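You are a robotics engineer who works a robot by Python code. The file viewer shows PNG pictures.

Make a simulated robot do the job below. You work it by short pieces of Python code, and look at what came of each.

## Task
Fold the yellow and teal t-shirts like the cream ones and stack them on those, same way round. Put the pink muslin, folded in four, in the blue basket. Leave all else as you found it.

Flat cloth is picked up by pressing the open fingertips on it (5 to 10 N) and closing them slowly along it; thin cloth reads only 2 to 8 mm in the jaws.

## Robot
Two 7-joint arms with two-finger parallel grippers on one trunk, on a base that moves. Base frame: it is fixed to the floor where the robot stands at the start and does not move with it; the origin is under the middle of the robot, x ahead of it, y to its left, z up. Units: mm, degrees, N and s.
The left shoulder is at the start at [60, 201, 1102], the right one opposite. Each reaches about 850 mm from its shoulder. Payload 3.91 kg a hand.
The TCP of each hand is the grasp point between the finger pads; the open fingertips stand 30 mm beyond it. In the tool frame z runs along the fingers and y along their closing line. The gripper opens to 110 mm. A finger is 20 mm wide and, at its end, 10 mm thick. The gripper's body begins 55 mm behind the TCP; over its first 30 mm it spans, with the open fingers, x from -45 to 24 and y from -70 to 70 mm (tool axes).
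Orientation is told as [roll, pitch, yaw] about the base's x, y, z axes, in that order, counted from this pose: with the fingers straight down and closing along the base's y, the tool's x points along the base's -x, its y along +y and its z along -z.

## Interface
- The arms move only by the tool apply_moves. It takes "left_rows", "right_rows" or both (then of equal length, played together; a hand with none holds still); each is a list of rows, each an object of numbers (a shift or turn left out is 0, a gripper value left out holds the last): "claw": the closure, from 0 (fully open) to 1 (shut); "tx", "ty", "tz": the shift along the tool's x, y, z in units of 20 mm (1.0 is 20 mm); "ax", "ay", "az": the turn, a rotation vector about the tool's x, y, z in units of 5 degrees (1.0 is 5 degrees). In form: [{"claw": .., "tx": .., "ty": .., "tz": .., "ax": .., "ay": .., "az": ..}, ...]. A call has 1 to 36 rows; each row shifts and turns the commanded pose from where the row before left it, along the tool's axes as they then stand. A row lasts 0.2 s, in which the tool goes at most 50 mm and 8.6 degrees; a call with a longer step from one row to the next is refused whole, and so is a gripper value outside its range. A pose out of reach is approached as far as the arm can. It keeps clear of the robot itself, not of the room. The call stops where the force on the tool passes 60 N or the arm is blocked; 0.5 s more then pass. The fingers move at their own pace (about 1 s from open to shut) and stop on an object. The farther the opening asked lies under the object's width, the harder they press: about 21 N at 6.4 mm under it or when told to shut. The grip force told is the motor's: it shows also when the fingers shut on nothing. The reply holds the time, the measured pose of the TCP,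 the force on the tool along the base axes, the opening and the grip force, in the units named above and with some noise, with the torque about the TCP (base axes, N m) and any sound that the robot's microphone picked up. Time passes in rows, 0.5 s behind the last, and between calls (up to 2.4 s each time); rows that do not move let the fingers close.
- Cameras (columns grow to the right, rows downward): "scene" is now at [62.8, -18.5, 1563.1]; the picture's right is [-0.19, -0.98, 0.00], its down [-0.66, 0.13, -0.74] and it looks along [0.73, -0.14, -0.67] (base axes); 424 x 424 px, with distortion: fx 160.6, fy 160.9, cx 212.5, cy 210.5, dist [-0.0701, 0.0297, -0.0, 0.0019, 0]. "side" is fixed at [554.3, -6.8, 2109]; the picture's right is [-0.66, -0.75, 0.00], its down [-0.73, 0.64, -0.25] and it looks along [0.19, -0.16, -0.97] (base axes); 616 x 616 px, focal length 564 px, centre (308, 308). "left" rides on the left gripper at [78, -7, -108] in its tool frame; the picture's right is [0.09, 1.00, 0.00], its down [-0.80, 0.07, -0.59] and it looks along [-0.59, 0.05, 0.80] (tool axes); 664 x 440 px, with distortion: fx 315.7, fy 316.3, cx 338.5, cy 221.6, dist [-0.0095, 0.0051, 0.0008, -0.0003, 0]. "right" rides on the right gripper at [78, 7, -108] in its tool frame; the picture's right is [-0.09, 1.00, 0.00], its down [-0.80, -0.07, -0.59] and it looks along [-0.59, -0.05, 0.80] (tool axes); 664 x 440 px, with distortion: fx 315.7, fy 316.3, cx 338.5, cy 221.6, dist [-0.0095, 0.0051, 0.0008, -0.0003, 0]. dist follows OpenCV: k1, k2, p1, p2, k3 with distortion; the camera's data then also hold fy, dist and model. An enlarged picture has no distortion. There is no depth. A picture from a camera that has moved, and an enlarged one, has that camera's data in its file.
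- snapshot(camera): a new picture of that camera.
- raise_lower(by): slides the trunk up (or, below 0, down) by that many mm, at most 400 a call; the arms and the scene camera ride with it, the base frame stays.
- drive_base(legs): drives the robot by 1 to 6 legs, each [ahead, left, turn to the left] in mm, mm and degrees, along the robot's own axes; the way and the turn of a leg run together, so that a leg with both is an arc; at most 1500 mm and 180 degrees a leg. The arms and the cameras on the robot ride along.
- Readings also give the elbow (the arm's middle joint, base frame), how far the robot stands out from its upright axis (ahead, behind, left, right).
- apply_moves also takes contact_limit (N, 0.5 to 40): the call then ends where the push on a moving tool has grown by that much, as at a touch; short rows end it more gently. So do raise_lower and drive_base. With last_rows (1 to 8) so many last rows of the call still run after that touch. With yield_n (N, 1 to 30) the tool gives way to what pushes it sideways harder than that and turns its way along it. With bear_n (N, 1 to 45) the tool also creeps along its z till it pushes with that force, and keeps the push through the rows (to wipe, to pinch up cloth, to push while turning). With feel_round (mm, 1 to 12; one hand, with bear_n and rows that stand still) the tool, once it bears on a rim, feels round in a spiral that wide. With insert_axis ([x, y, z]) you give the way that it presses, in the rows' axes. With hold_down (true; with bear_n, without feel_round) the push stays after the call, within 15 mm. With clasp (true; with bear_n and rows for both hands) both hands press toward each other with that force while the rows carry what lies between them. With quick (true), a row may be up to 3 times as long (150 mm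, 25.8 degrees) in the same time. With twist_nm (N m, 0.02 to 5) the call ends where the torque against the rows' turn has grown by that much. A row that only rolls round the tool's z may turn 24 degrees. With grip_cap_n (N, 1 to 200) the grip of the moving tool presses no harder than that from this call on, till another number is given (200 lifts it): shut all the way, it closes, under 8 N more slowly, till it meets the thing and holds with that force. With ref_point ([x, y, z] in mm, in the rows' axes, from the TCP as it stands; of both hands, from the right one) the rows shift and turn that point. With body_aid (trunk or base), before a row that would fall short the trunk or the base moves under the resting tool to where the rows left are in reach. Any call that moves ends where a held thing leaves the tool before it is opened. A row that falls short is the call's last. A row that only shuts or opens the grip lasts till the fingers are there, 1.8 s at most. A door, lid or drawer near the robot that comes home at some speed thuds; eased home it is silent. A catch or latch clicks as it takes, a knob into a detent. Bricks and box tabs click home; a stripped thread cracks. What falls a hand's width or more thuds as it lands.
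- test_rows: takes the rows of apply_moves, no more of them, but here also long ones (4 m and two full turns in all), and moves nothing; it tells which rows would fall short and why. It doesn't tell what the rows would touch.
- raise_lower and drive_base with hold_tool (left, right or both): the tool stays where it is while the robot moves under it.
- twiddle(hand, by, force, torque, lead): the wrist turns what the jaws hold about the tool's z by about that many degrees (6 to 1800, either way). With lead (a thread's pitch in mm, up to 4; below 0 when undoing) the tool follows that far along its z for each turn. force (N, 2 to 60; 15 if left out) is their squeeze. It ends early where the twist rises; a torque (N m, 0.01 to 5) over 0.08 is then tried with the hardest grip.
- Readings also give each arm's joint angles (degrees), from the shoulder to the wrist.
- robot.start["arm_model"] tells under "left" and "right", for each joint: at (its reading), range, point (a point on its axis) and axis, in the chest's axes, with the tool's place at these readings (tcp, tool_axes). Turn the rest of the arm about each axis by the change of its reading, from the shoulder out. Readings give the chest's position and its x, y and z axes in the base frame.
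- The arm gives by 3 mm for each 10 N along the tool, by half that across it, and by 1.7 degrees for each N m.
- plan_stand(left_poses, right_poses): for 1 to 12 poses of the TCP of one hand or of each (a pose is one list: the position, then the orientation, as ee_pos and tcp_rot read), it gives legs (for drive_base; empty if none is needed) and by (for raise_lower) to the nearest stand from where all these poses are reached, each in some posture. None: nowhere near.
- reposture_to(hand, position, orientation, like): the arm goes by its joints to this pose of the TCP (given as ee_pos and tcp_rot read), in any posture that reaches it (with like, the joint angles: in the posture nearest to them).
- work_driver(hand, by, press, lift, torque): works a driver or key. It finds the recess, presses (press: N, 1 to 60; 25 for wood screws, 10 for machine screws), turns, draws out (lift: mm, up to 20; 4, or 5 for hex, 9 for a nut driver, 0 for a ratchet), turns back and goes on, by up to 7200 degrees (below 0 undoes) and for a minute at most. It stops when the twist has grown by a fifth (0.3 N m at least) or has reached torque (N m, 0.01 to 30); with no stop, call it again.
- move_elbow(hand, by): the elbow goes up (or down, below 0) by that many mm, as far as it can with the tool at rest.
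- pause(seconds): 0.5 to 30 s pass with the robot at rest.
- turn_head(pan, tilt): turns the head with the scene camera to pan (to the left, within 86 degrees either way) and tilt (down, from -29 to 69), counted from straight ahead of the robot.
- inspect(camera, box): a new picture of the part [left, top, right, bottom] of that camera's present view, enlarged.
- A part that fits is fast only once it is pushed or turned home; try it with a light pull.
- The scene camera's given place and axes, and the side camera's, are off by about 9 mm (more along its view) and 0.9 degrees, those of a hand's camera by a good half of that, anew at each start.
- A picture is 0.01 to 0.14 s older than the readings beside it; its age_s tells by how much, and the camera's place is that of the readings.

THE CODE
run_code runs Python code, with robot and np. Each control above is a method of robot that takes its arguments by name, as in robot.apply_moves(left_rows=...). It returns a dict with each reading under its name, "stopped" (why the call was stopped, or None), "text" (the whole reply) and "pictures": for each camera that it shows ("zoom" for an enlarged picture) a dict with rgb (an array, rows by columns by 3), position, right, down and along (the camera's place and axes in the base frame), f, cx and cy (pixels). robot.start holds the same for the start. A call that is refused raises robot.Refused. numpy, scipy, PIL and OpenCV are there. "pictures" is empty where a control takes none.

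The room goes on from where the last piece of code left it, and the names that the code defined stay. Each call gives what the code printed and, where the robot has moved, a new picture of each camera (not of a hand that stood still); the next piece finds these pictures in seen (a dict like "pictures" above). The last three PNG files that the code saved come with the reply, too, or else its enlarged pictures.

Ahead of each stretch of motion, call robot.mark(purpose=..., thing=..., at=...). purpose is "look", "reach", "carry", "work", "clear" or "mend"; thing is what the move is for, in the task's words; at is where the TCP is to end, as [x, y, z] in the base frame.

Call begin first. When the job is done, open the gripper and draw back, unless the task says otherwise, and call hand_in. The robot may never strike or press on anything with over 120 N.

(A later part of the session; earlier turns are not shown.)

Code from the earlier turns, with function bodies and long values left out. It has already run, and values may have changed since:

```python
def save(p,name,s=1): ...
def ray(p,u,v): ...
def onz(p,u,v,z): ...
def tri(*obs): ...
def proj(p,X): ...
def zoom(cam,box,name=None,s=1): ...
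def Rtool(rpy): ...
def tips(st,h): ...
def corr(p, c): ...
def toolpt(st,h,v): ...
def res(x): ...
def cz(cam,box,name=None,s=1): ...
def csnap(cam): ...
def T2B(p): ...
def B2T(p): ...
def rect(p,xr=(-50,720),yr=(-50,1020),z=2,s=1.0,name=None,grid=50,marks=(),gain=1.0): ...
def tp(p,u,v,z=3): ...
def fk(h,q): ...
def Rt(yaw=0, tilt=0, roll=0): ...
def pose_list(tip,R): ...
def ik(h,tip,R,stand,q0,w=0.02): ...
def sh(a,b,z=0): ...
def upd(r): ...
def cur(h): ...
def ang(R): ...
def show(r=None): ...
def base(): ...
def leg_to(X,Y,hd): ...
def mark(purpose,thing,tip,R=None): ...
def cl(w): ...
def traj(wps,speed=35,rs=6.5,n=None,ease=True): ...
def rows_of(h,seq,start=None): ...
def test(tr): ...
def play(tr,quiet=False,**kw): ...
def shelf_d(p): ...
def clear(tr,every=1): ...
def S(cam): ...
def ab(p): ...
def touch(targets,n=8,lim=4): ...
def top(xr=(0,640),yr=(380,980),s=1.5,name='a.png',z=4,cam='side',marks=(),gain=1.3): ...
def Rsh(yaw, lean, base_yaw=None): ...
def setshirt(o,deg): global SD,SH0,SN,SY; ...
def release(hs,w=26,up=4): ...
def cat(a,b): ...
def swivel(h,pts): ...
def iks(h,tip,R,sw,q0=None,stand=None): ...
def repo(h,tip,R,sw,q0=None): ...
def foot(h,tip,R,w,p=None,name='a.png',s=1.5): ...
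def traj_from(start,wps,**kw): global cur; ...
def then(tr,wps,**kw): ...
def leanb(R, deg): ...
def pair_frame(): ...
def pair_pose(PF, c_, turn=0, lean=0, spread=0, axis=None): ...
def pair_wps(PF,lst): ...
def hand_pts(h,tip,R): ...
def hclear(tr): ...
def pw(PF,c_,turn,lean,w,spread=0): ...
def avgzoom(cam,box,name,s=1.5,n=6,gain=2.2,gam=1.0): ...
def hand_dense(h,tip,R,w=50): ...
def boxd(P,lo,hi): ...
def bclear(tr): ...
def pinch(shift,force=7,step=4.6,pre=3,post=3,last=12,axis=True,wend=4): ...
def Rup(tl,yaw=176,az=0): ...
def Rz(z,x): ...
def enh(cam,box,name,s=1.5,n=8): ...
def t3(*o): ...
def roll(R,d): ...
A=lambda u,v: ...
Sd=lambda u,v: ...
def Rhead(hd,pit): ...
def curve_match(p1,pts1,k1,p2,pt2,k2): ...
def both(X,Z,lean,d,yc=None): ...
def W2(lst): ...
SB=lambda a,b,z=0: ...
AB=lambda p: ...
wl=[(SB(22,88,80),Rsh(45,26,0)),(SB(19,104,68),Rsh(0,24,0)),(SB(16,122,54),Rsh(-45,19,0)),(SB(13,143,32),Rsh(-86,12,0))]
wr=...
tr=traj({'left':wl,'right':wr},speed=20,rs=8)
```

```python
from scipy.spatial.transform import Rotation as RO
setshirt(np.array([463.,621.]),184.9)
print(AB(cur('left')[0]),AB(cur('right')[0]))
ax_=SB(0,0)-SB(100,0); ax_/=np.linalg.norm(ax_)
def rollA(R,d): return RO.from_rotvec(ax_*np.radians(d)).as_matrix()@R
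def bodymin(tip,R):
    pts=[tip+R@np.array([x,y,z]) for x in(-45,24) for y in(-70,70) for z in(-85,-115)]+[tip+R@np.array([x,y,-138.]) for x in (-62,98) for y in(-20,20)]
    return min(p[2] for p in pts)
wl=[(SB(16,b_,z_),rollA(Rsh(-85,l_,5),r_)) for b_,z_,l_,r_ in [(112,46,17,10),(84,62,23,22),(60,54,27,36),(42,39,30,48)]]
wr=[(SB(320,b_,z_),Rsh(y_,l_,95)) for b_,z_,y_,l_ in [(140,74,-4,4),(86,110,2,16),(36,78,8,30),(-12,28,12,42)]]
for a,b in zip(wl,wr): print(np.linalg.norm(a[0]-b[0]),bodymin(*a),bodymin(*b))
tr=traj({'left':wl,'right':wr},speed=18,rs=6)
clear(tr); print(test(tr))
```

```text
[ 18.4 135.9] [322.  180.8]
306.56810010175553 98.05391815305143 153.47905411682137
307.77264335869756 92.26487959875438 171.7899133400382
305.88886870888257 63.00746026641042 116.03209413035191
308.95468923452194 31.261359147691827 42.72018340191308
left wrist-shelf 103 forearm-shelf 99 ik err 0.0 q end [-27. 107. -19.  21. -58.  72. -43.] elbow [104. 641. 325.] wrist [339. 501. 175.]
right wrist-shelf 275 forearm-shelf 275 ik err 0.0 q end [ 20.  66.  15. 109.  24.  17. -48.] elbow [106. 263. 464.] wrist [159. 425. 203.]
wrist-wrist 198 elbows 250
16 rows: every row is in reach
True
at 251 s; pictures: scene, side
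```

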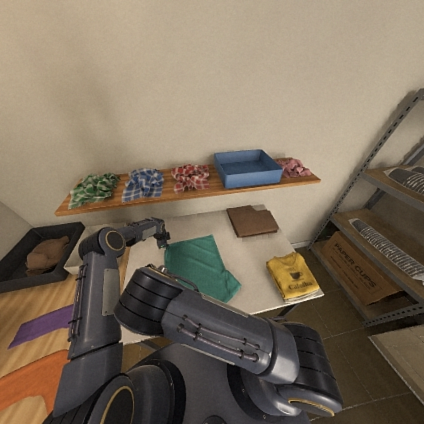

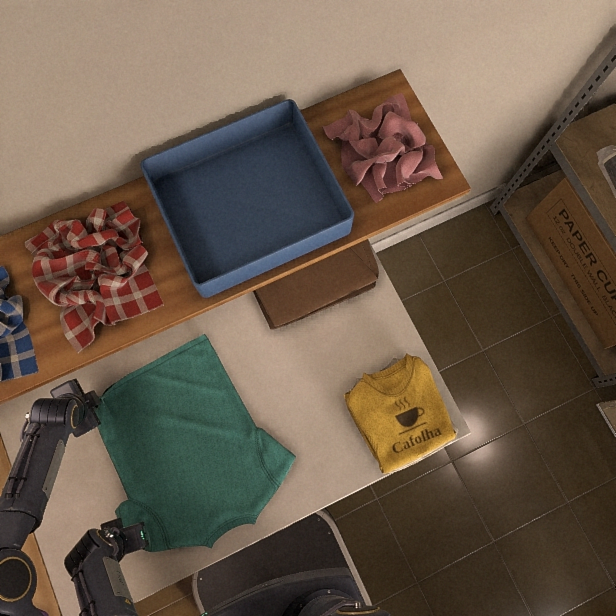

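```python
wl=[(SB(19,b_,z_),rollA(Rsh(-85,l_,5),r_)) for b_,z_,l_,r_ in [(112,46,17,10),(84,62,23,22),(60,54,28,35),(42,39,32,46)]]
tr=traj({'left':wl,'right':wr},speed=17,rs=6)
mark('work','teal t-shirt',*wr[-1])
r=play(tr)
pl=avgzoom('left',[150,20,550,290],'l.png',s=1.6,gain=2.2)
top(xr=(-50,500),yr=(300,950),s=1.6,name='a.png',z=8)
top(xr=(-50,500),yr=(300,950),s=1.6,name='b.png',cam='scene',z=8)
```

```text
t 255.7 stopped None []
  left tip [440.1 661.7  38.7] ytr [-85.2 -46.   31.7] F [ 0.3  0.2 -0.3] w 2.0 g 20.9 elb [105. 636. 360.] q [-30. 101. -20.  34. -58.  66. -36.]
  right tip [144.2 581.4  28.1] ytr [ 9.8  4.9 41.8] F [-0.  -0.3 -1. ] w 3.9 g 7.1 elb [105. 262. 465.] q [ 20.  65.  15. 110.  27.  15. -50.]
at 256 s; pictures: scene, right, left, side, l.png, a.png, b.png
```

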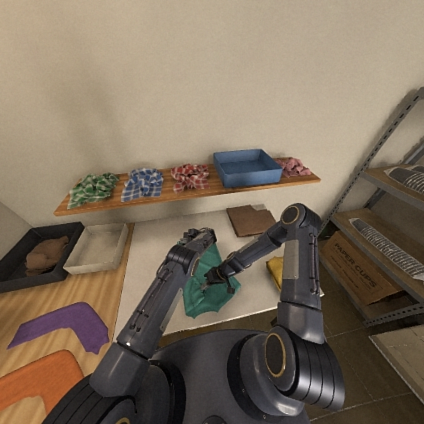

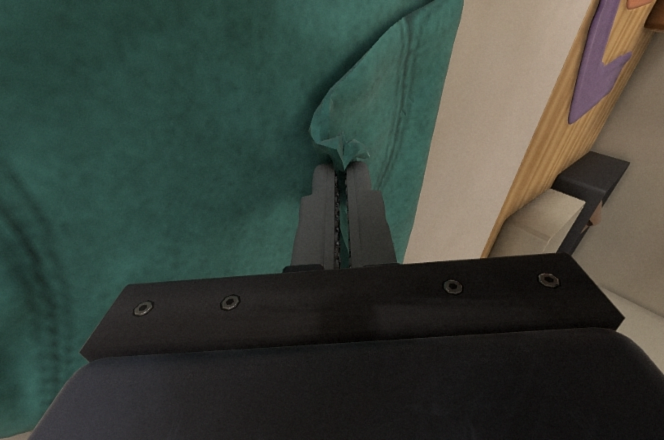

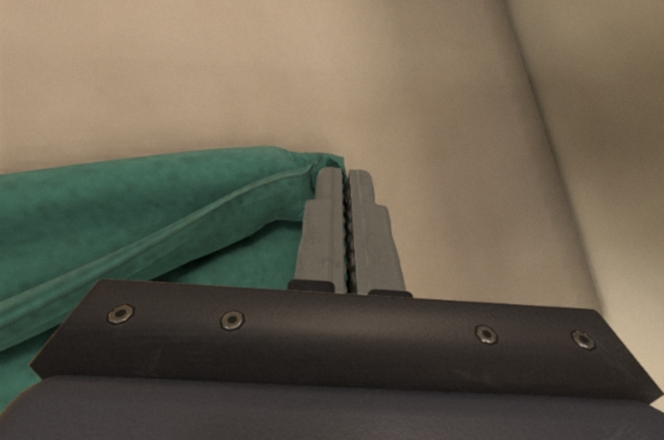

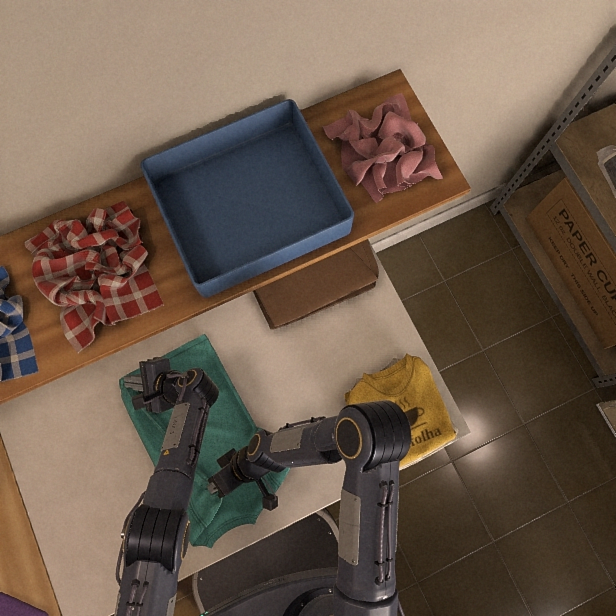

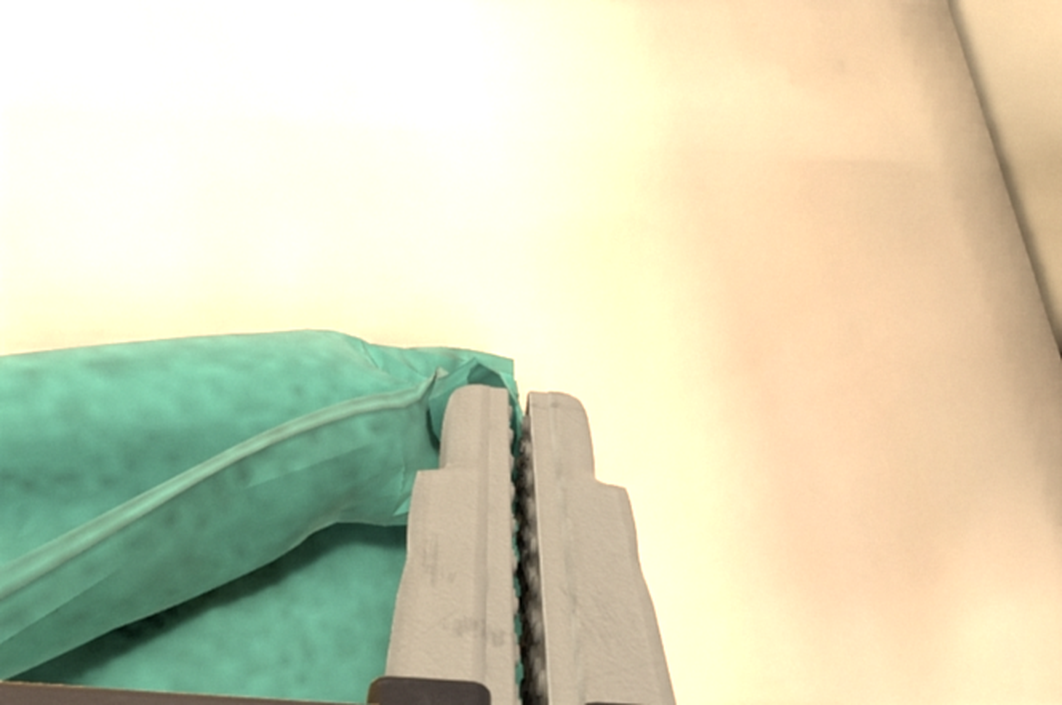

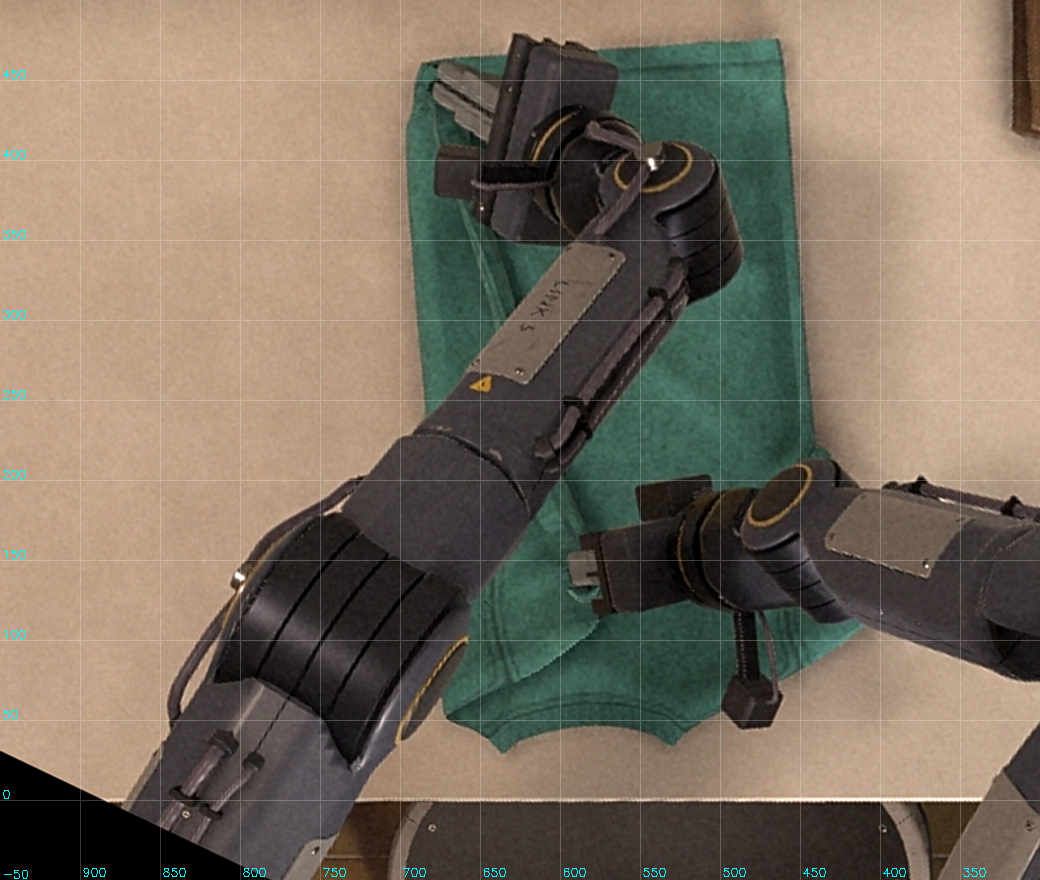

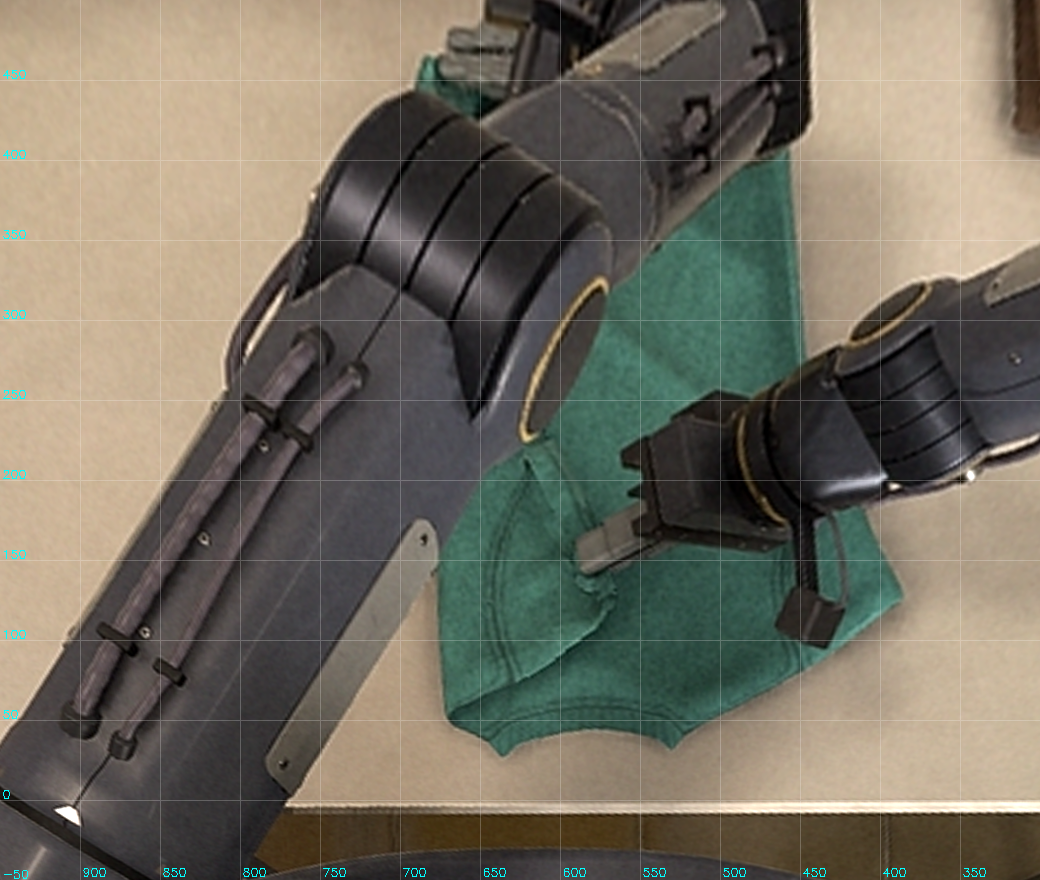

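```python
Rl=cur('left')[1]; Rr_=cur('right')[1]
tr=traj({'left':[(SB(19,40,37),Rl,20)],'right':[(SB(320,-13,26),Rr_,20)]},n=3)
tr=then(tr,{'left':[(SB(20,18,46),Rl,26),(SB(26,-20,66),rollA(Rsh(-60,33,5),32),32),(SB(30,-70,62),rollA(Rsh(-25,33,5),12),36)],
            'right':[(SB(320,-34,34),Rr_,26),(SB(320,-75,58),Rsh(12,32,95),32),(SB(320,-130,62),Rsh(12,18,95),36)]},speed=22,rs=7)
clear(tr)
if test(tr):
    mark('clear','teal t-shirt',*tr['right'][-1][:2])
    r=play(tr)
    top(xr=(-50,500),yr=(300,950),s=1.6,name='a.png',z=8)
    top(xr=(-50,500),yr=(300,950),s=1.6,name='b.png',cam='scene',z=8)
```

```text
left wrist-shelf 144 forearm-shelf 144 ik err 0.0 q end [-34.  90. -17.  45. -44.  43.  33.] elbow [ 97. 636. 430.] wrist [315. 497. 255.]
right wrist-shelf 266 forearm-shelf 266 ik err 0.0 q end [ -2.  49. -11. 114.  18.  20. -35.] elbow [ 70. 341. 579.] wrist [162. 392. 285.]
wrist-wrist 184 elbows 331
19 rows: every row is in reach
t 260.2 stopped None []
  left tip [439.2 548.4  61.6] ytr [-34.2  21.   28.7] F [ 0.3  0.1 -0.1] w 35.9 g 0.0 elb [ 98. 638. 435.] q [-34.  89. -16.  47. -46.  42.  35.]
  right tip [155.5 463.8  62.1] ytr [11.9  2.1 18. ] F [ 0.1  0.1 -0.8] w 36.3 g 0.1 elb [ 70. 340. 581.] q [ -1.  48. -11. 115.  18.  20. -35.]
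at 260 s; pictures: scene, right, left, side, a.png, b.png
```

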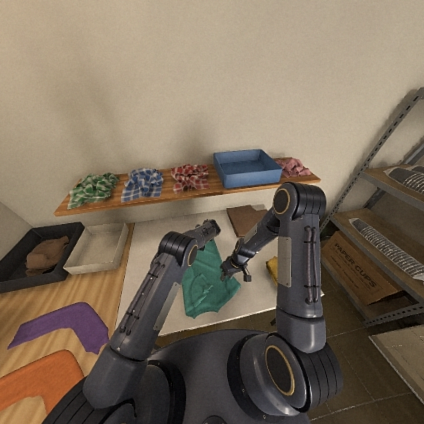

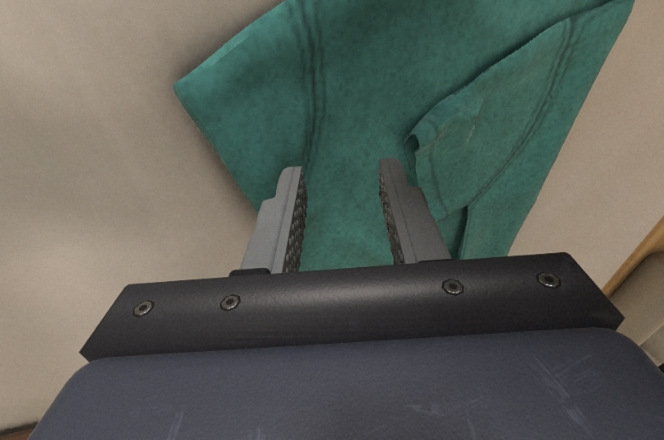

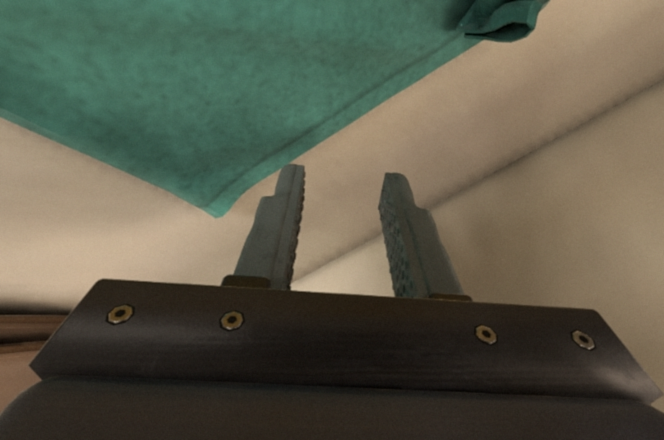

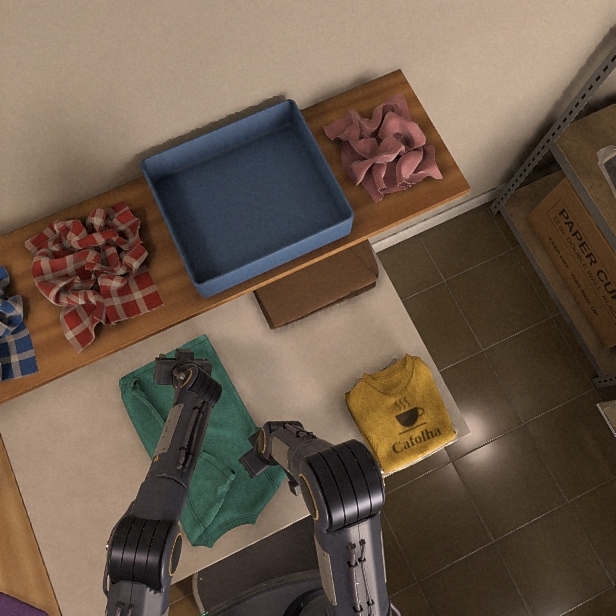

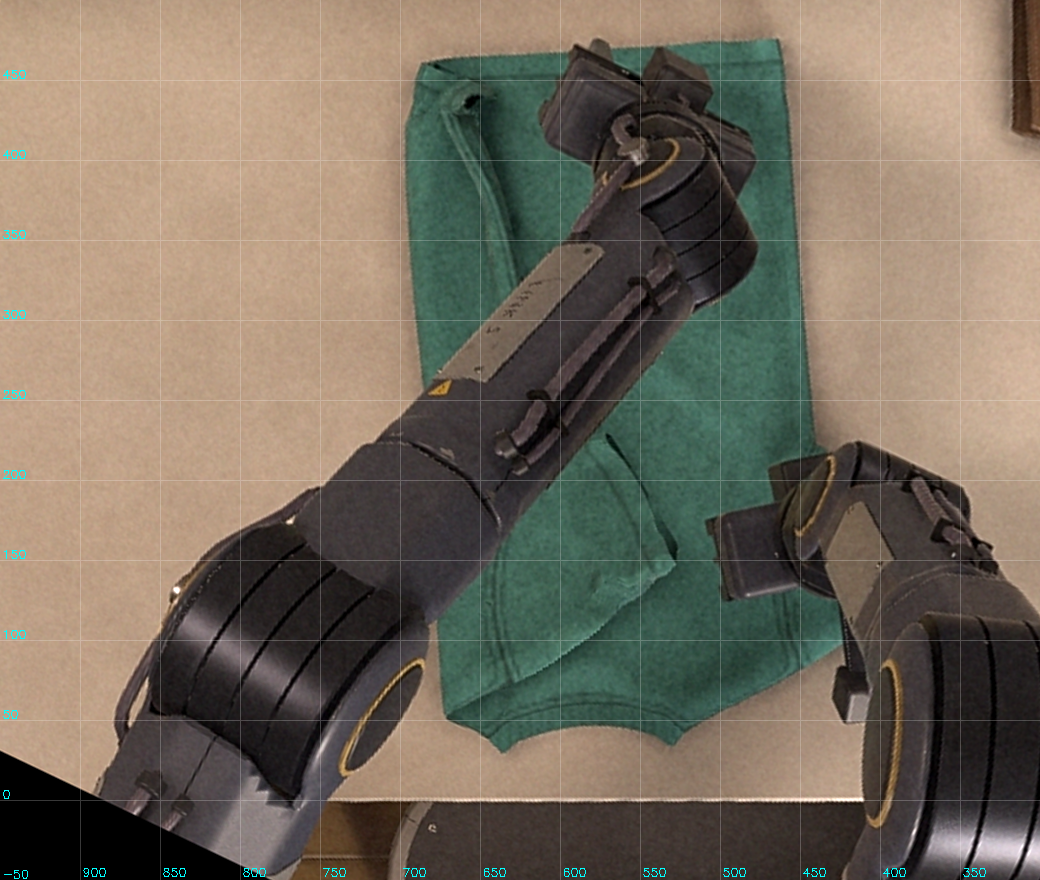

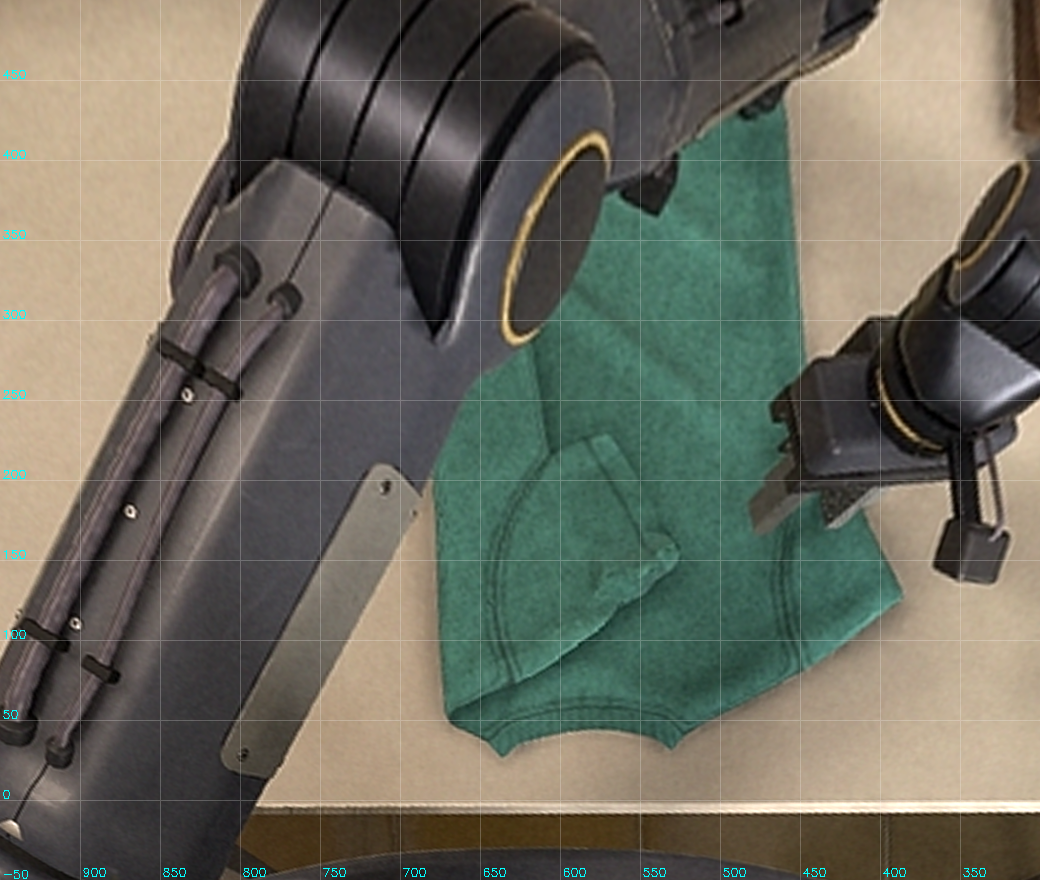

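```python
print(AB((476,464)),AB((400,455)),AB((221,441)),AB((125,387)))
CL=SB(24,-135,0); RL=Rsh(5,32,5)
CR=np.array([138,418,0.]); RR=Rt(18,0,0)
print(CL,AB(CR))
tr=traj({'left':[(CL+[-8,0,32],RL,36)],'right':[(CR+[0,0,32],RR,36)]},speed=20,rs=7)
clear(tr)
if test(tr):
    mark('reach','teal t-shirt',CR+[0,0,8],RR)
    r=play(tr)
    foot('left',CL+[0,0,8],RL,36,name='fl.png'); foot('right',CR+[0,0,10],RR,36,name='fr.png')
```

```text
[   0.5 -157.5] [  76.9 -160. ] [ 256.5 -158.7] [ 356.8 -204.3]
[450.61899751 484.44337886   0.        ] [ 341.2 -174.5]
left wrist-shelf 148 forearm-shelf 148 ik err 0.0 q end [-33.  97. -14.  34. -37.  39.  63.] elbow [ 99. 629. 390.] wrist [319. 474. 231.]
right wrist-shelf 267 forearm-shelf 267 ik err 0.0 q end [-18.  56. -27. 118.  13.  10. -29.] elbow [ 84. 428. 574.] wrist [138. 418. 267.]
wrist-wrist 188 elbows 273
8 rows: every row is in reach
t 262.3 stopped None []
  left tip [443. 484.  32.] ytr [ 5.2 32.   0.2] F [0.5 0.1 0. ] w 35.9 g 0.1 elb [ 98. 627. 395.] q [-34.  96. -15.  36. -36.  38.  64.]
  right tip [137.4 418.6  31.9] ytr [18.1 -0.1 -0.2] F [ 0.4  0.5 -0.5] w 36.3 g 0.1 elb [ 83. 430. 576.] q [-19.  56. -27. 119.  12.   9. -28.]
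at 262 s; pictures: scene, right, left, side, fl.png, fr.png
```

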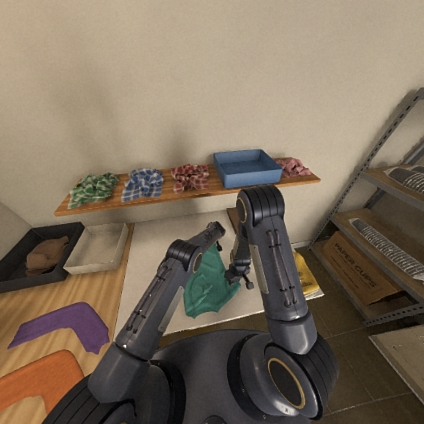

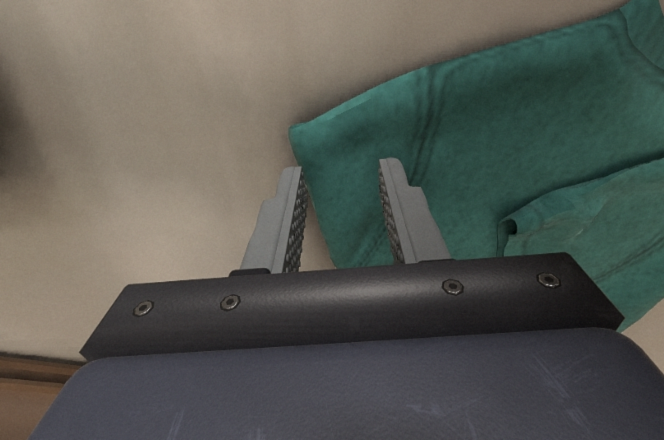

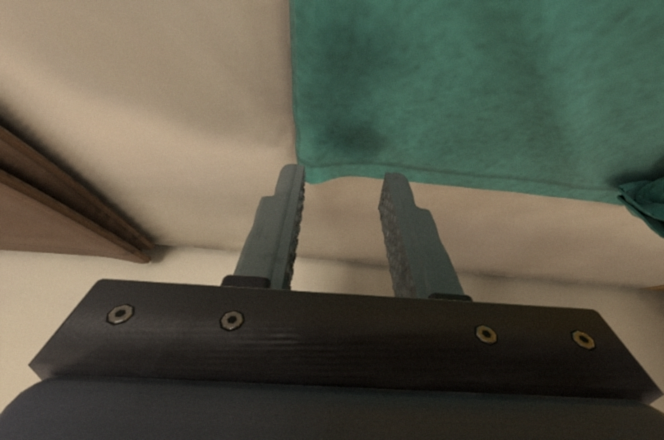

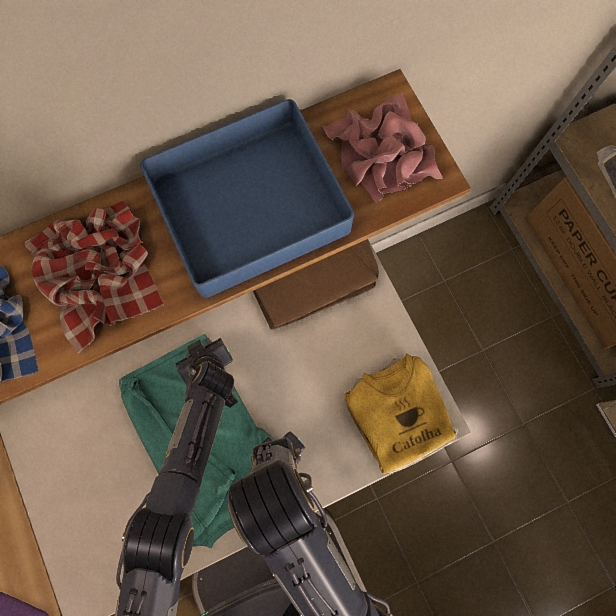

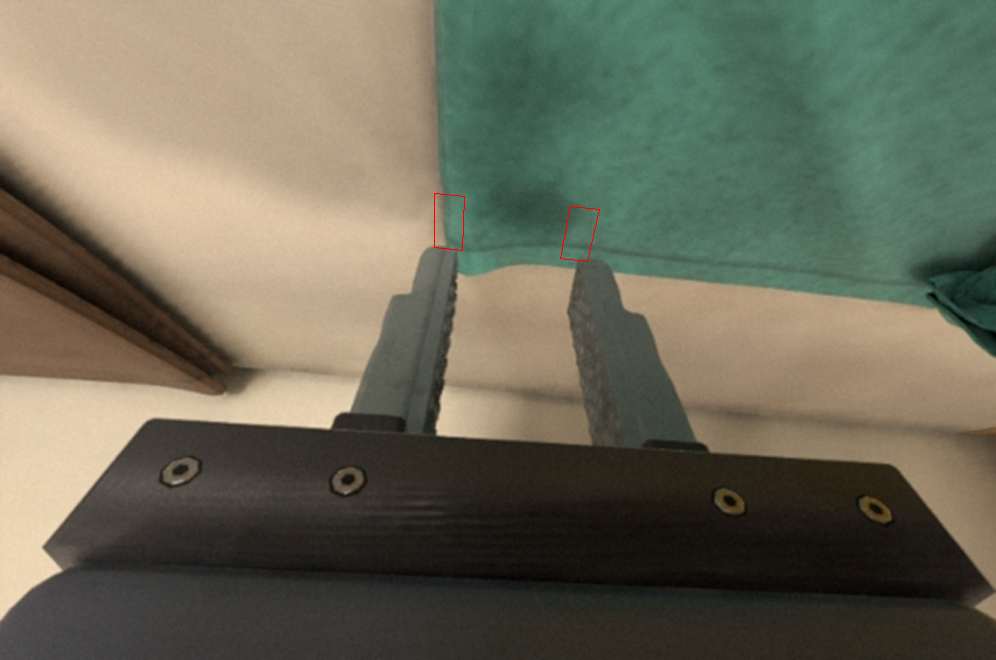

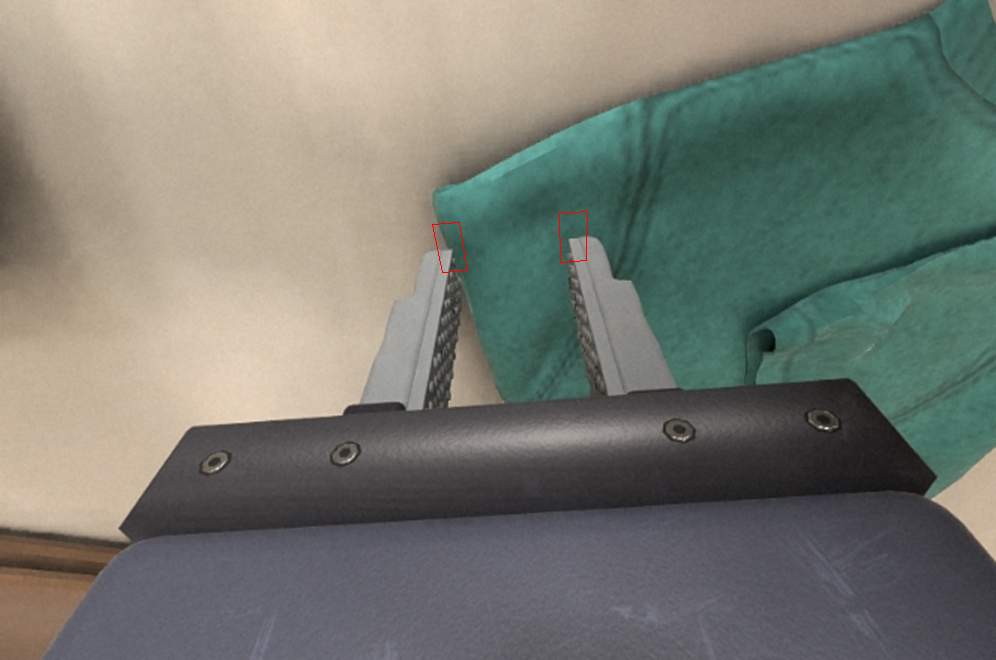

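```python
CL=SB(27,-135,0)
r=touch({'left':(CL+[0,0,8],RL),'right':(CR+[0,0,5],RR)},n=6,lim=4)
r=pinch({'left':+1,'right':+1},force=7)
print(AB(cur('left')[0]),AB(cur('right')[0]))
pl=avgzoom('left',[220,60,460,280],'l.png',s=1.4,gain=2)
pr=avgzoom('right',[220,60,460,280],'r.png',s=1.4,gain=2)
```

```text
t 264.2 stopped stopped in row 6 (right hand): the force on the tool changed by as much as was asked; the commanded pose now lies on the row's line, as far along as the tool got []
  left tip [447.7 484.3  11.6] ytr [ 4.6 32.   0.3] F [0.7 0.4 0.9] w 35.9 g 0.0 elb [101. 628. 371.] q [-32. 100. -14.  31. -36.  39.  62.]
  right tip [138.3 417.8   8.8] ytr [18.  -0.1 -0.1] F [0.1 0.3 2.3] w 36.3 g 0.1 elb [ 99. 427. 555.] q [-16.  60. -25. 117.  12.   7. -28.]
t 267.4 stopped None []
  left tip [448.1 498.7  11.2] ytr [ 4.8 32.4 -0.3] F [ 0.8 -1.7  6.4] w 7.0 g 2.2 elb [103. 633. 383.] q [-32.  98. -16.  36. -36.  35.  63.]
  right tip [133.2 432.1   8.4] ytr [17.9  0.2  0. ] F [ 0.5 -2.2  7.9] w 4.7 g 4.2 elb [ 98. 437. 555.] q [-18.  60. -25. 118.  13.   6. -27.]
[  25.3 -120.6] [ 344.8 -160.1]
at 267 s; pictures: scene, right, left, side, l.png, r.png
```

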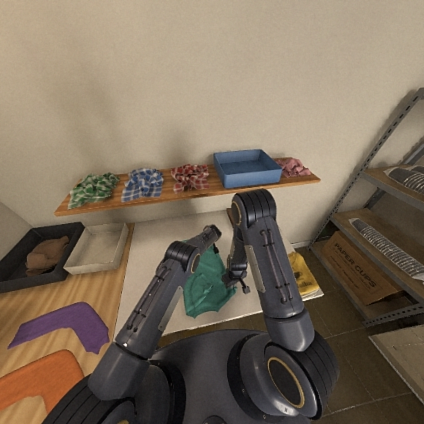

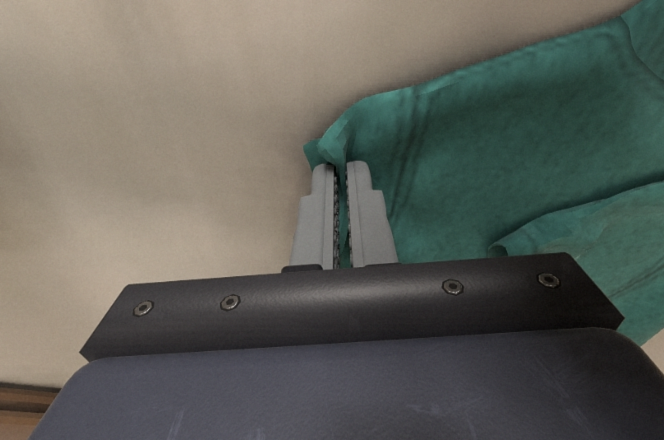

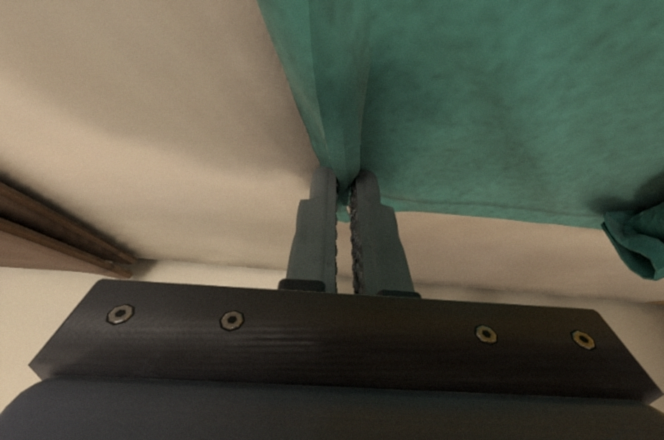

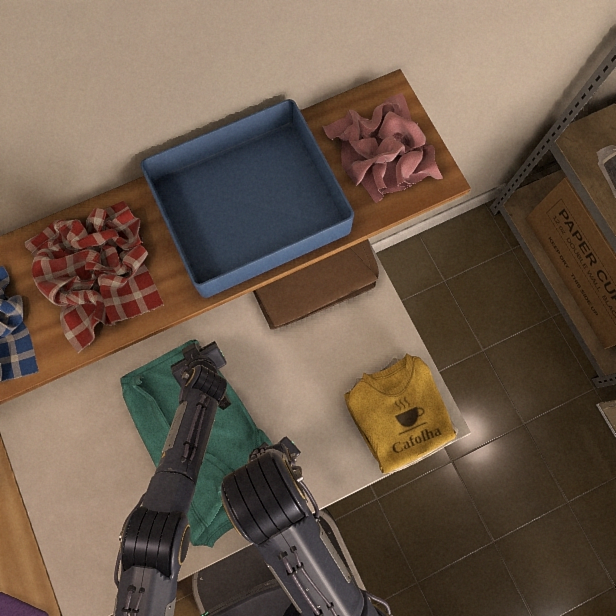

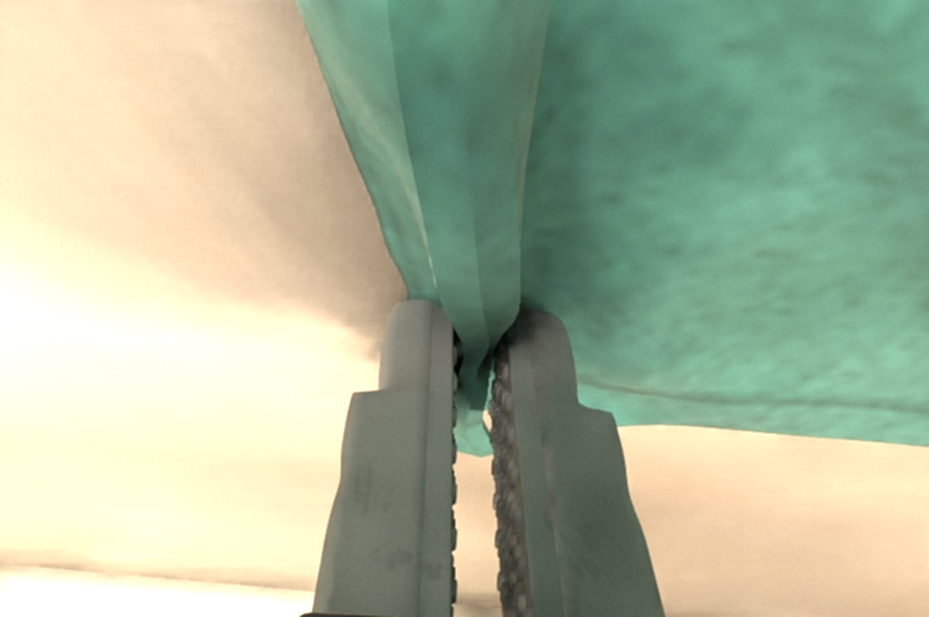

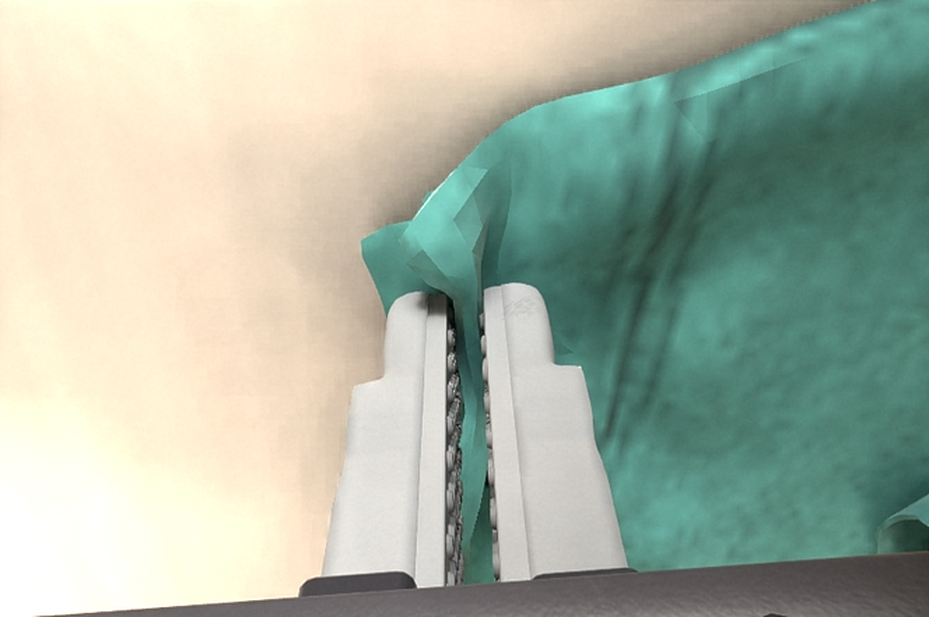

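```python
r=robot.snapshot(camera='left'); print({k:v for k,v in r.items() if 'grip' in k or k=='t'})
import dis
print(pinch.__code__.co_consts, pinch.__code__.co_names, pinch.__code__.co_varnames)
```

```text
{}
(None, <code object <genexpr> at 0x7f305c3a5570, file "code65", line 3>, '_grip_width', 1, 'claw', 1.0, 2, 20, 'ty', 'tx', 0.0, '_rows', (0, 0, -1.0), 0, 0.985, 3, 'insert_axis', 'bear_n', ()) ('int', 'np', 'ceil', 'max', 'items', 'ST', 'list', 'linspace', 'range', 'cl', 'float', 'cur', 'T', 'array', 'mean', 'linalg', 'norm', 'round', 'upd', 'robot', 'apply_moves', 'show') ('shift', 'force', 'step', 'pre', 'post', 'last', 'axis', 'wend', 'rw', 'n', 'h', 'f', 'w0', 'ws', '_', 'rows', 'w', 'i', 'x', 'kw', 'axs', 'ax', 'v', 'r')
at 267 s; pictures: none, as the robot has not moved
```

```python
mark('work','teal t-shirt',cur('right')[0],cur('right')[1])
r=robot.pause(seconds=0.5); upd(r); show(r)
```

```text
t 268.0 stopped None []
  left tip [448.1 498.7  11.2] ytr [ 4.8 32.4 -0.3] F [ 1.  -1.7  6.3] w 7.0 g 2.4 elb [103. 633. 383.] q [-32.  98. -16.  36. -36.  35.  64.]
  right tip [133.1 432.1   8.4] ytr [17.9  0.2  0. ] F [ 1.1 -2.1  7.8] w 4.7 g 3.9 elb [ 98. 437. 555.] q [-18.  60. -25. 118.  13.   6. -27.]
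at 268 s; pictures: scene, side
```

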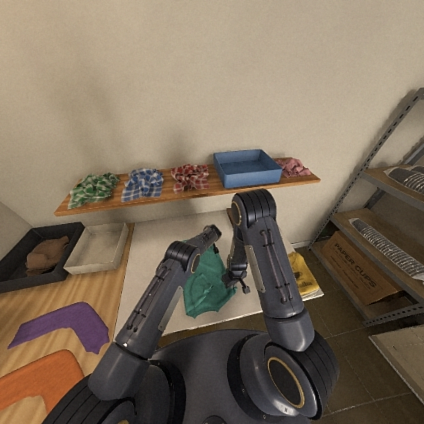

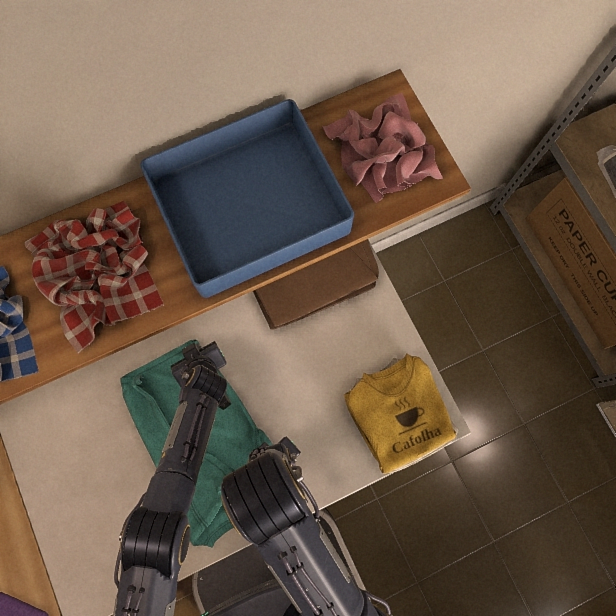

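```python
r=robot.apply_moves(left_rows=[{'claw':1.0}],right_rows=[{'claw':1.0}]); upd(r); show(r)
```

```text
t 268.2 stopped None []
  left tip [448.1 498.7  11.2] ytr [ 4.8 32.4 -0.3] F [ 1.  -1.8  6.4] w 7.0 g 2.4 elb [103. 633. 383.] q [-32.  98. -16.  36. -36.  35.  64.]
  right tip [133.1 432.1   8.4] ytr [17.9  0.2  0. ] F [ 0.9 -2.2  7.8] w 4.7 g 4.0 elb [ 98. 437. 555.] q [-18.  60. -25. 118.  13.   6. -27.]
at 268 s; pictures: scene, side
```

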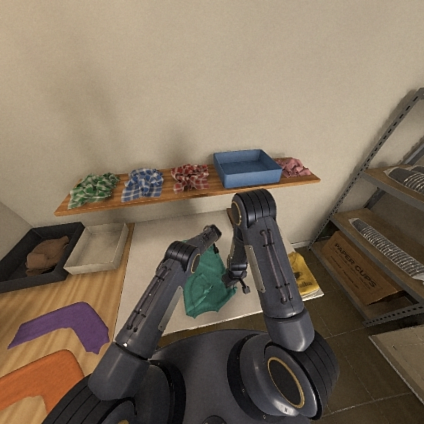

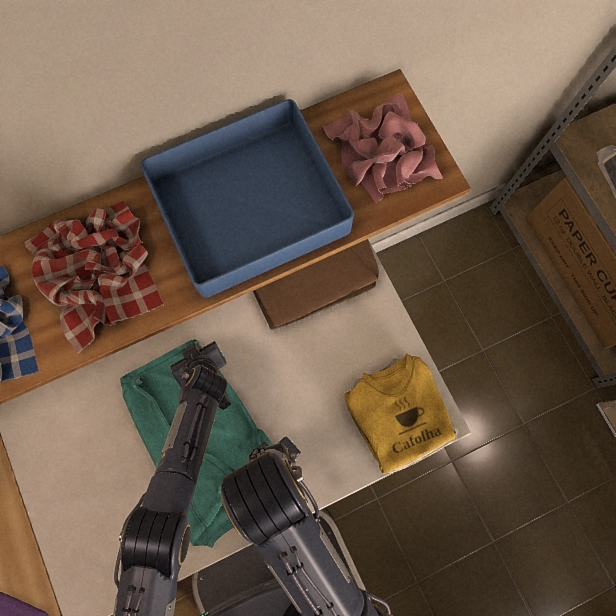

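```python
rows=[{'claw':cl(12)},{'claw':1.0},{}]
r=robot.apply_moves(left_rows=rows,right_rows=rows); upd(r); show(r)
```

```text
t 274.9 stopped None []
  left tip [448.5 499.1  12.2] ytr [ 4.8 32.4 -0.2] F [ 0.1 -0.2  0.1] w 4.3 g 4.0 elb [103. 632. 385.] q [-32.  98. -16.  37. -36.  35.  64.]
  right tip [132.9 432.7   9.3] ytr [17.9 -0.   0.2] F [ 0.1 -0.1  1. ] w 4.3 g 3.8 elb [ 98. 436. 556.] q [-18.  60. -25. 118.  13.   6. -27.]
at 275 s; pictures: scene, side
```

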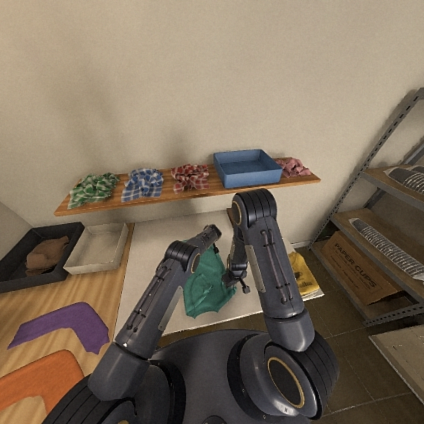

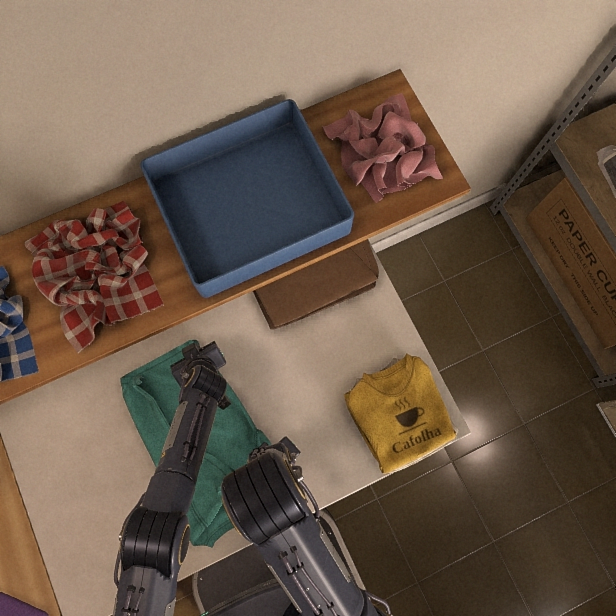

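```python
print(r['text']); print(cl(12))
pl=avgzoom('left',[220,60,460,280],'l.png',s=1.4,gain=2)
pr=avgzoom('right',[220,60,460,280],'r.png',s=1.4,gain=2)
```

```text
t: 274.9
left_ee_pos: [877.7, 44.6, 813.5]
left_tcp_rot: [-0.2, -32.4, -10.1]
left_force: [0.1, -0.2, 0.1]
left_mean force: [0.21, -0.17, 0.07]
left_torque: [0.0, 0.04, 0.02]
left_grip_width: 4.3
left_gripper_force: 4.0
left_joint angles: [-31.8, 97.8, -16.0, 36.6, -36.4, 34.8, 63.6]
left_elbow: [594.0, 259.0, 1161.0]
right_ee_pos: [571.5, 58.6, 815.3]
right_tcp_rot: [0.2, 0.0, 3.0]
right_force: [0.1, -0.1, 1.0]
right_mean force: [0.09, 0.04, 0.99]
right_torque: [-0.01, 0.03, -0.01]
right_grip_width: 4.3
right_gripper_force: 3.8
right_joint angles: [-17.6, 60.1, -24.6, 118.0, 13.3, 6.0, -26.8]
right_elbow: [539.0, 71.0, 1332.0]
left joints allow a turn about the tool's z of: [240.0, -120.0]
right joints allow a turn about the tool's z of: [250.0, -230.0]
trunk travel left (down, up): [-587.0, 3.0]
robot x, y, heading: [255.7, 328.5, -14.9]
stands out: [700.0, 290.0, 300.0, 290.0]
chest position: [258.6, 327.5, 1143.1]
chest axes: [[0.9662, -0.2577, -0.0025], [0.2577, 0.9662, 0.0008], [0.0022, -0.0014, 1.0]]
head pan, tilt: [-11.2, 42.1]
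0.8909090909090909
at 275 s; pictures: l.png, r.png
```

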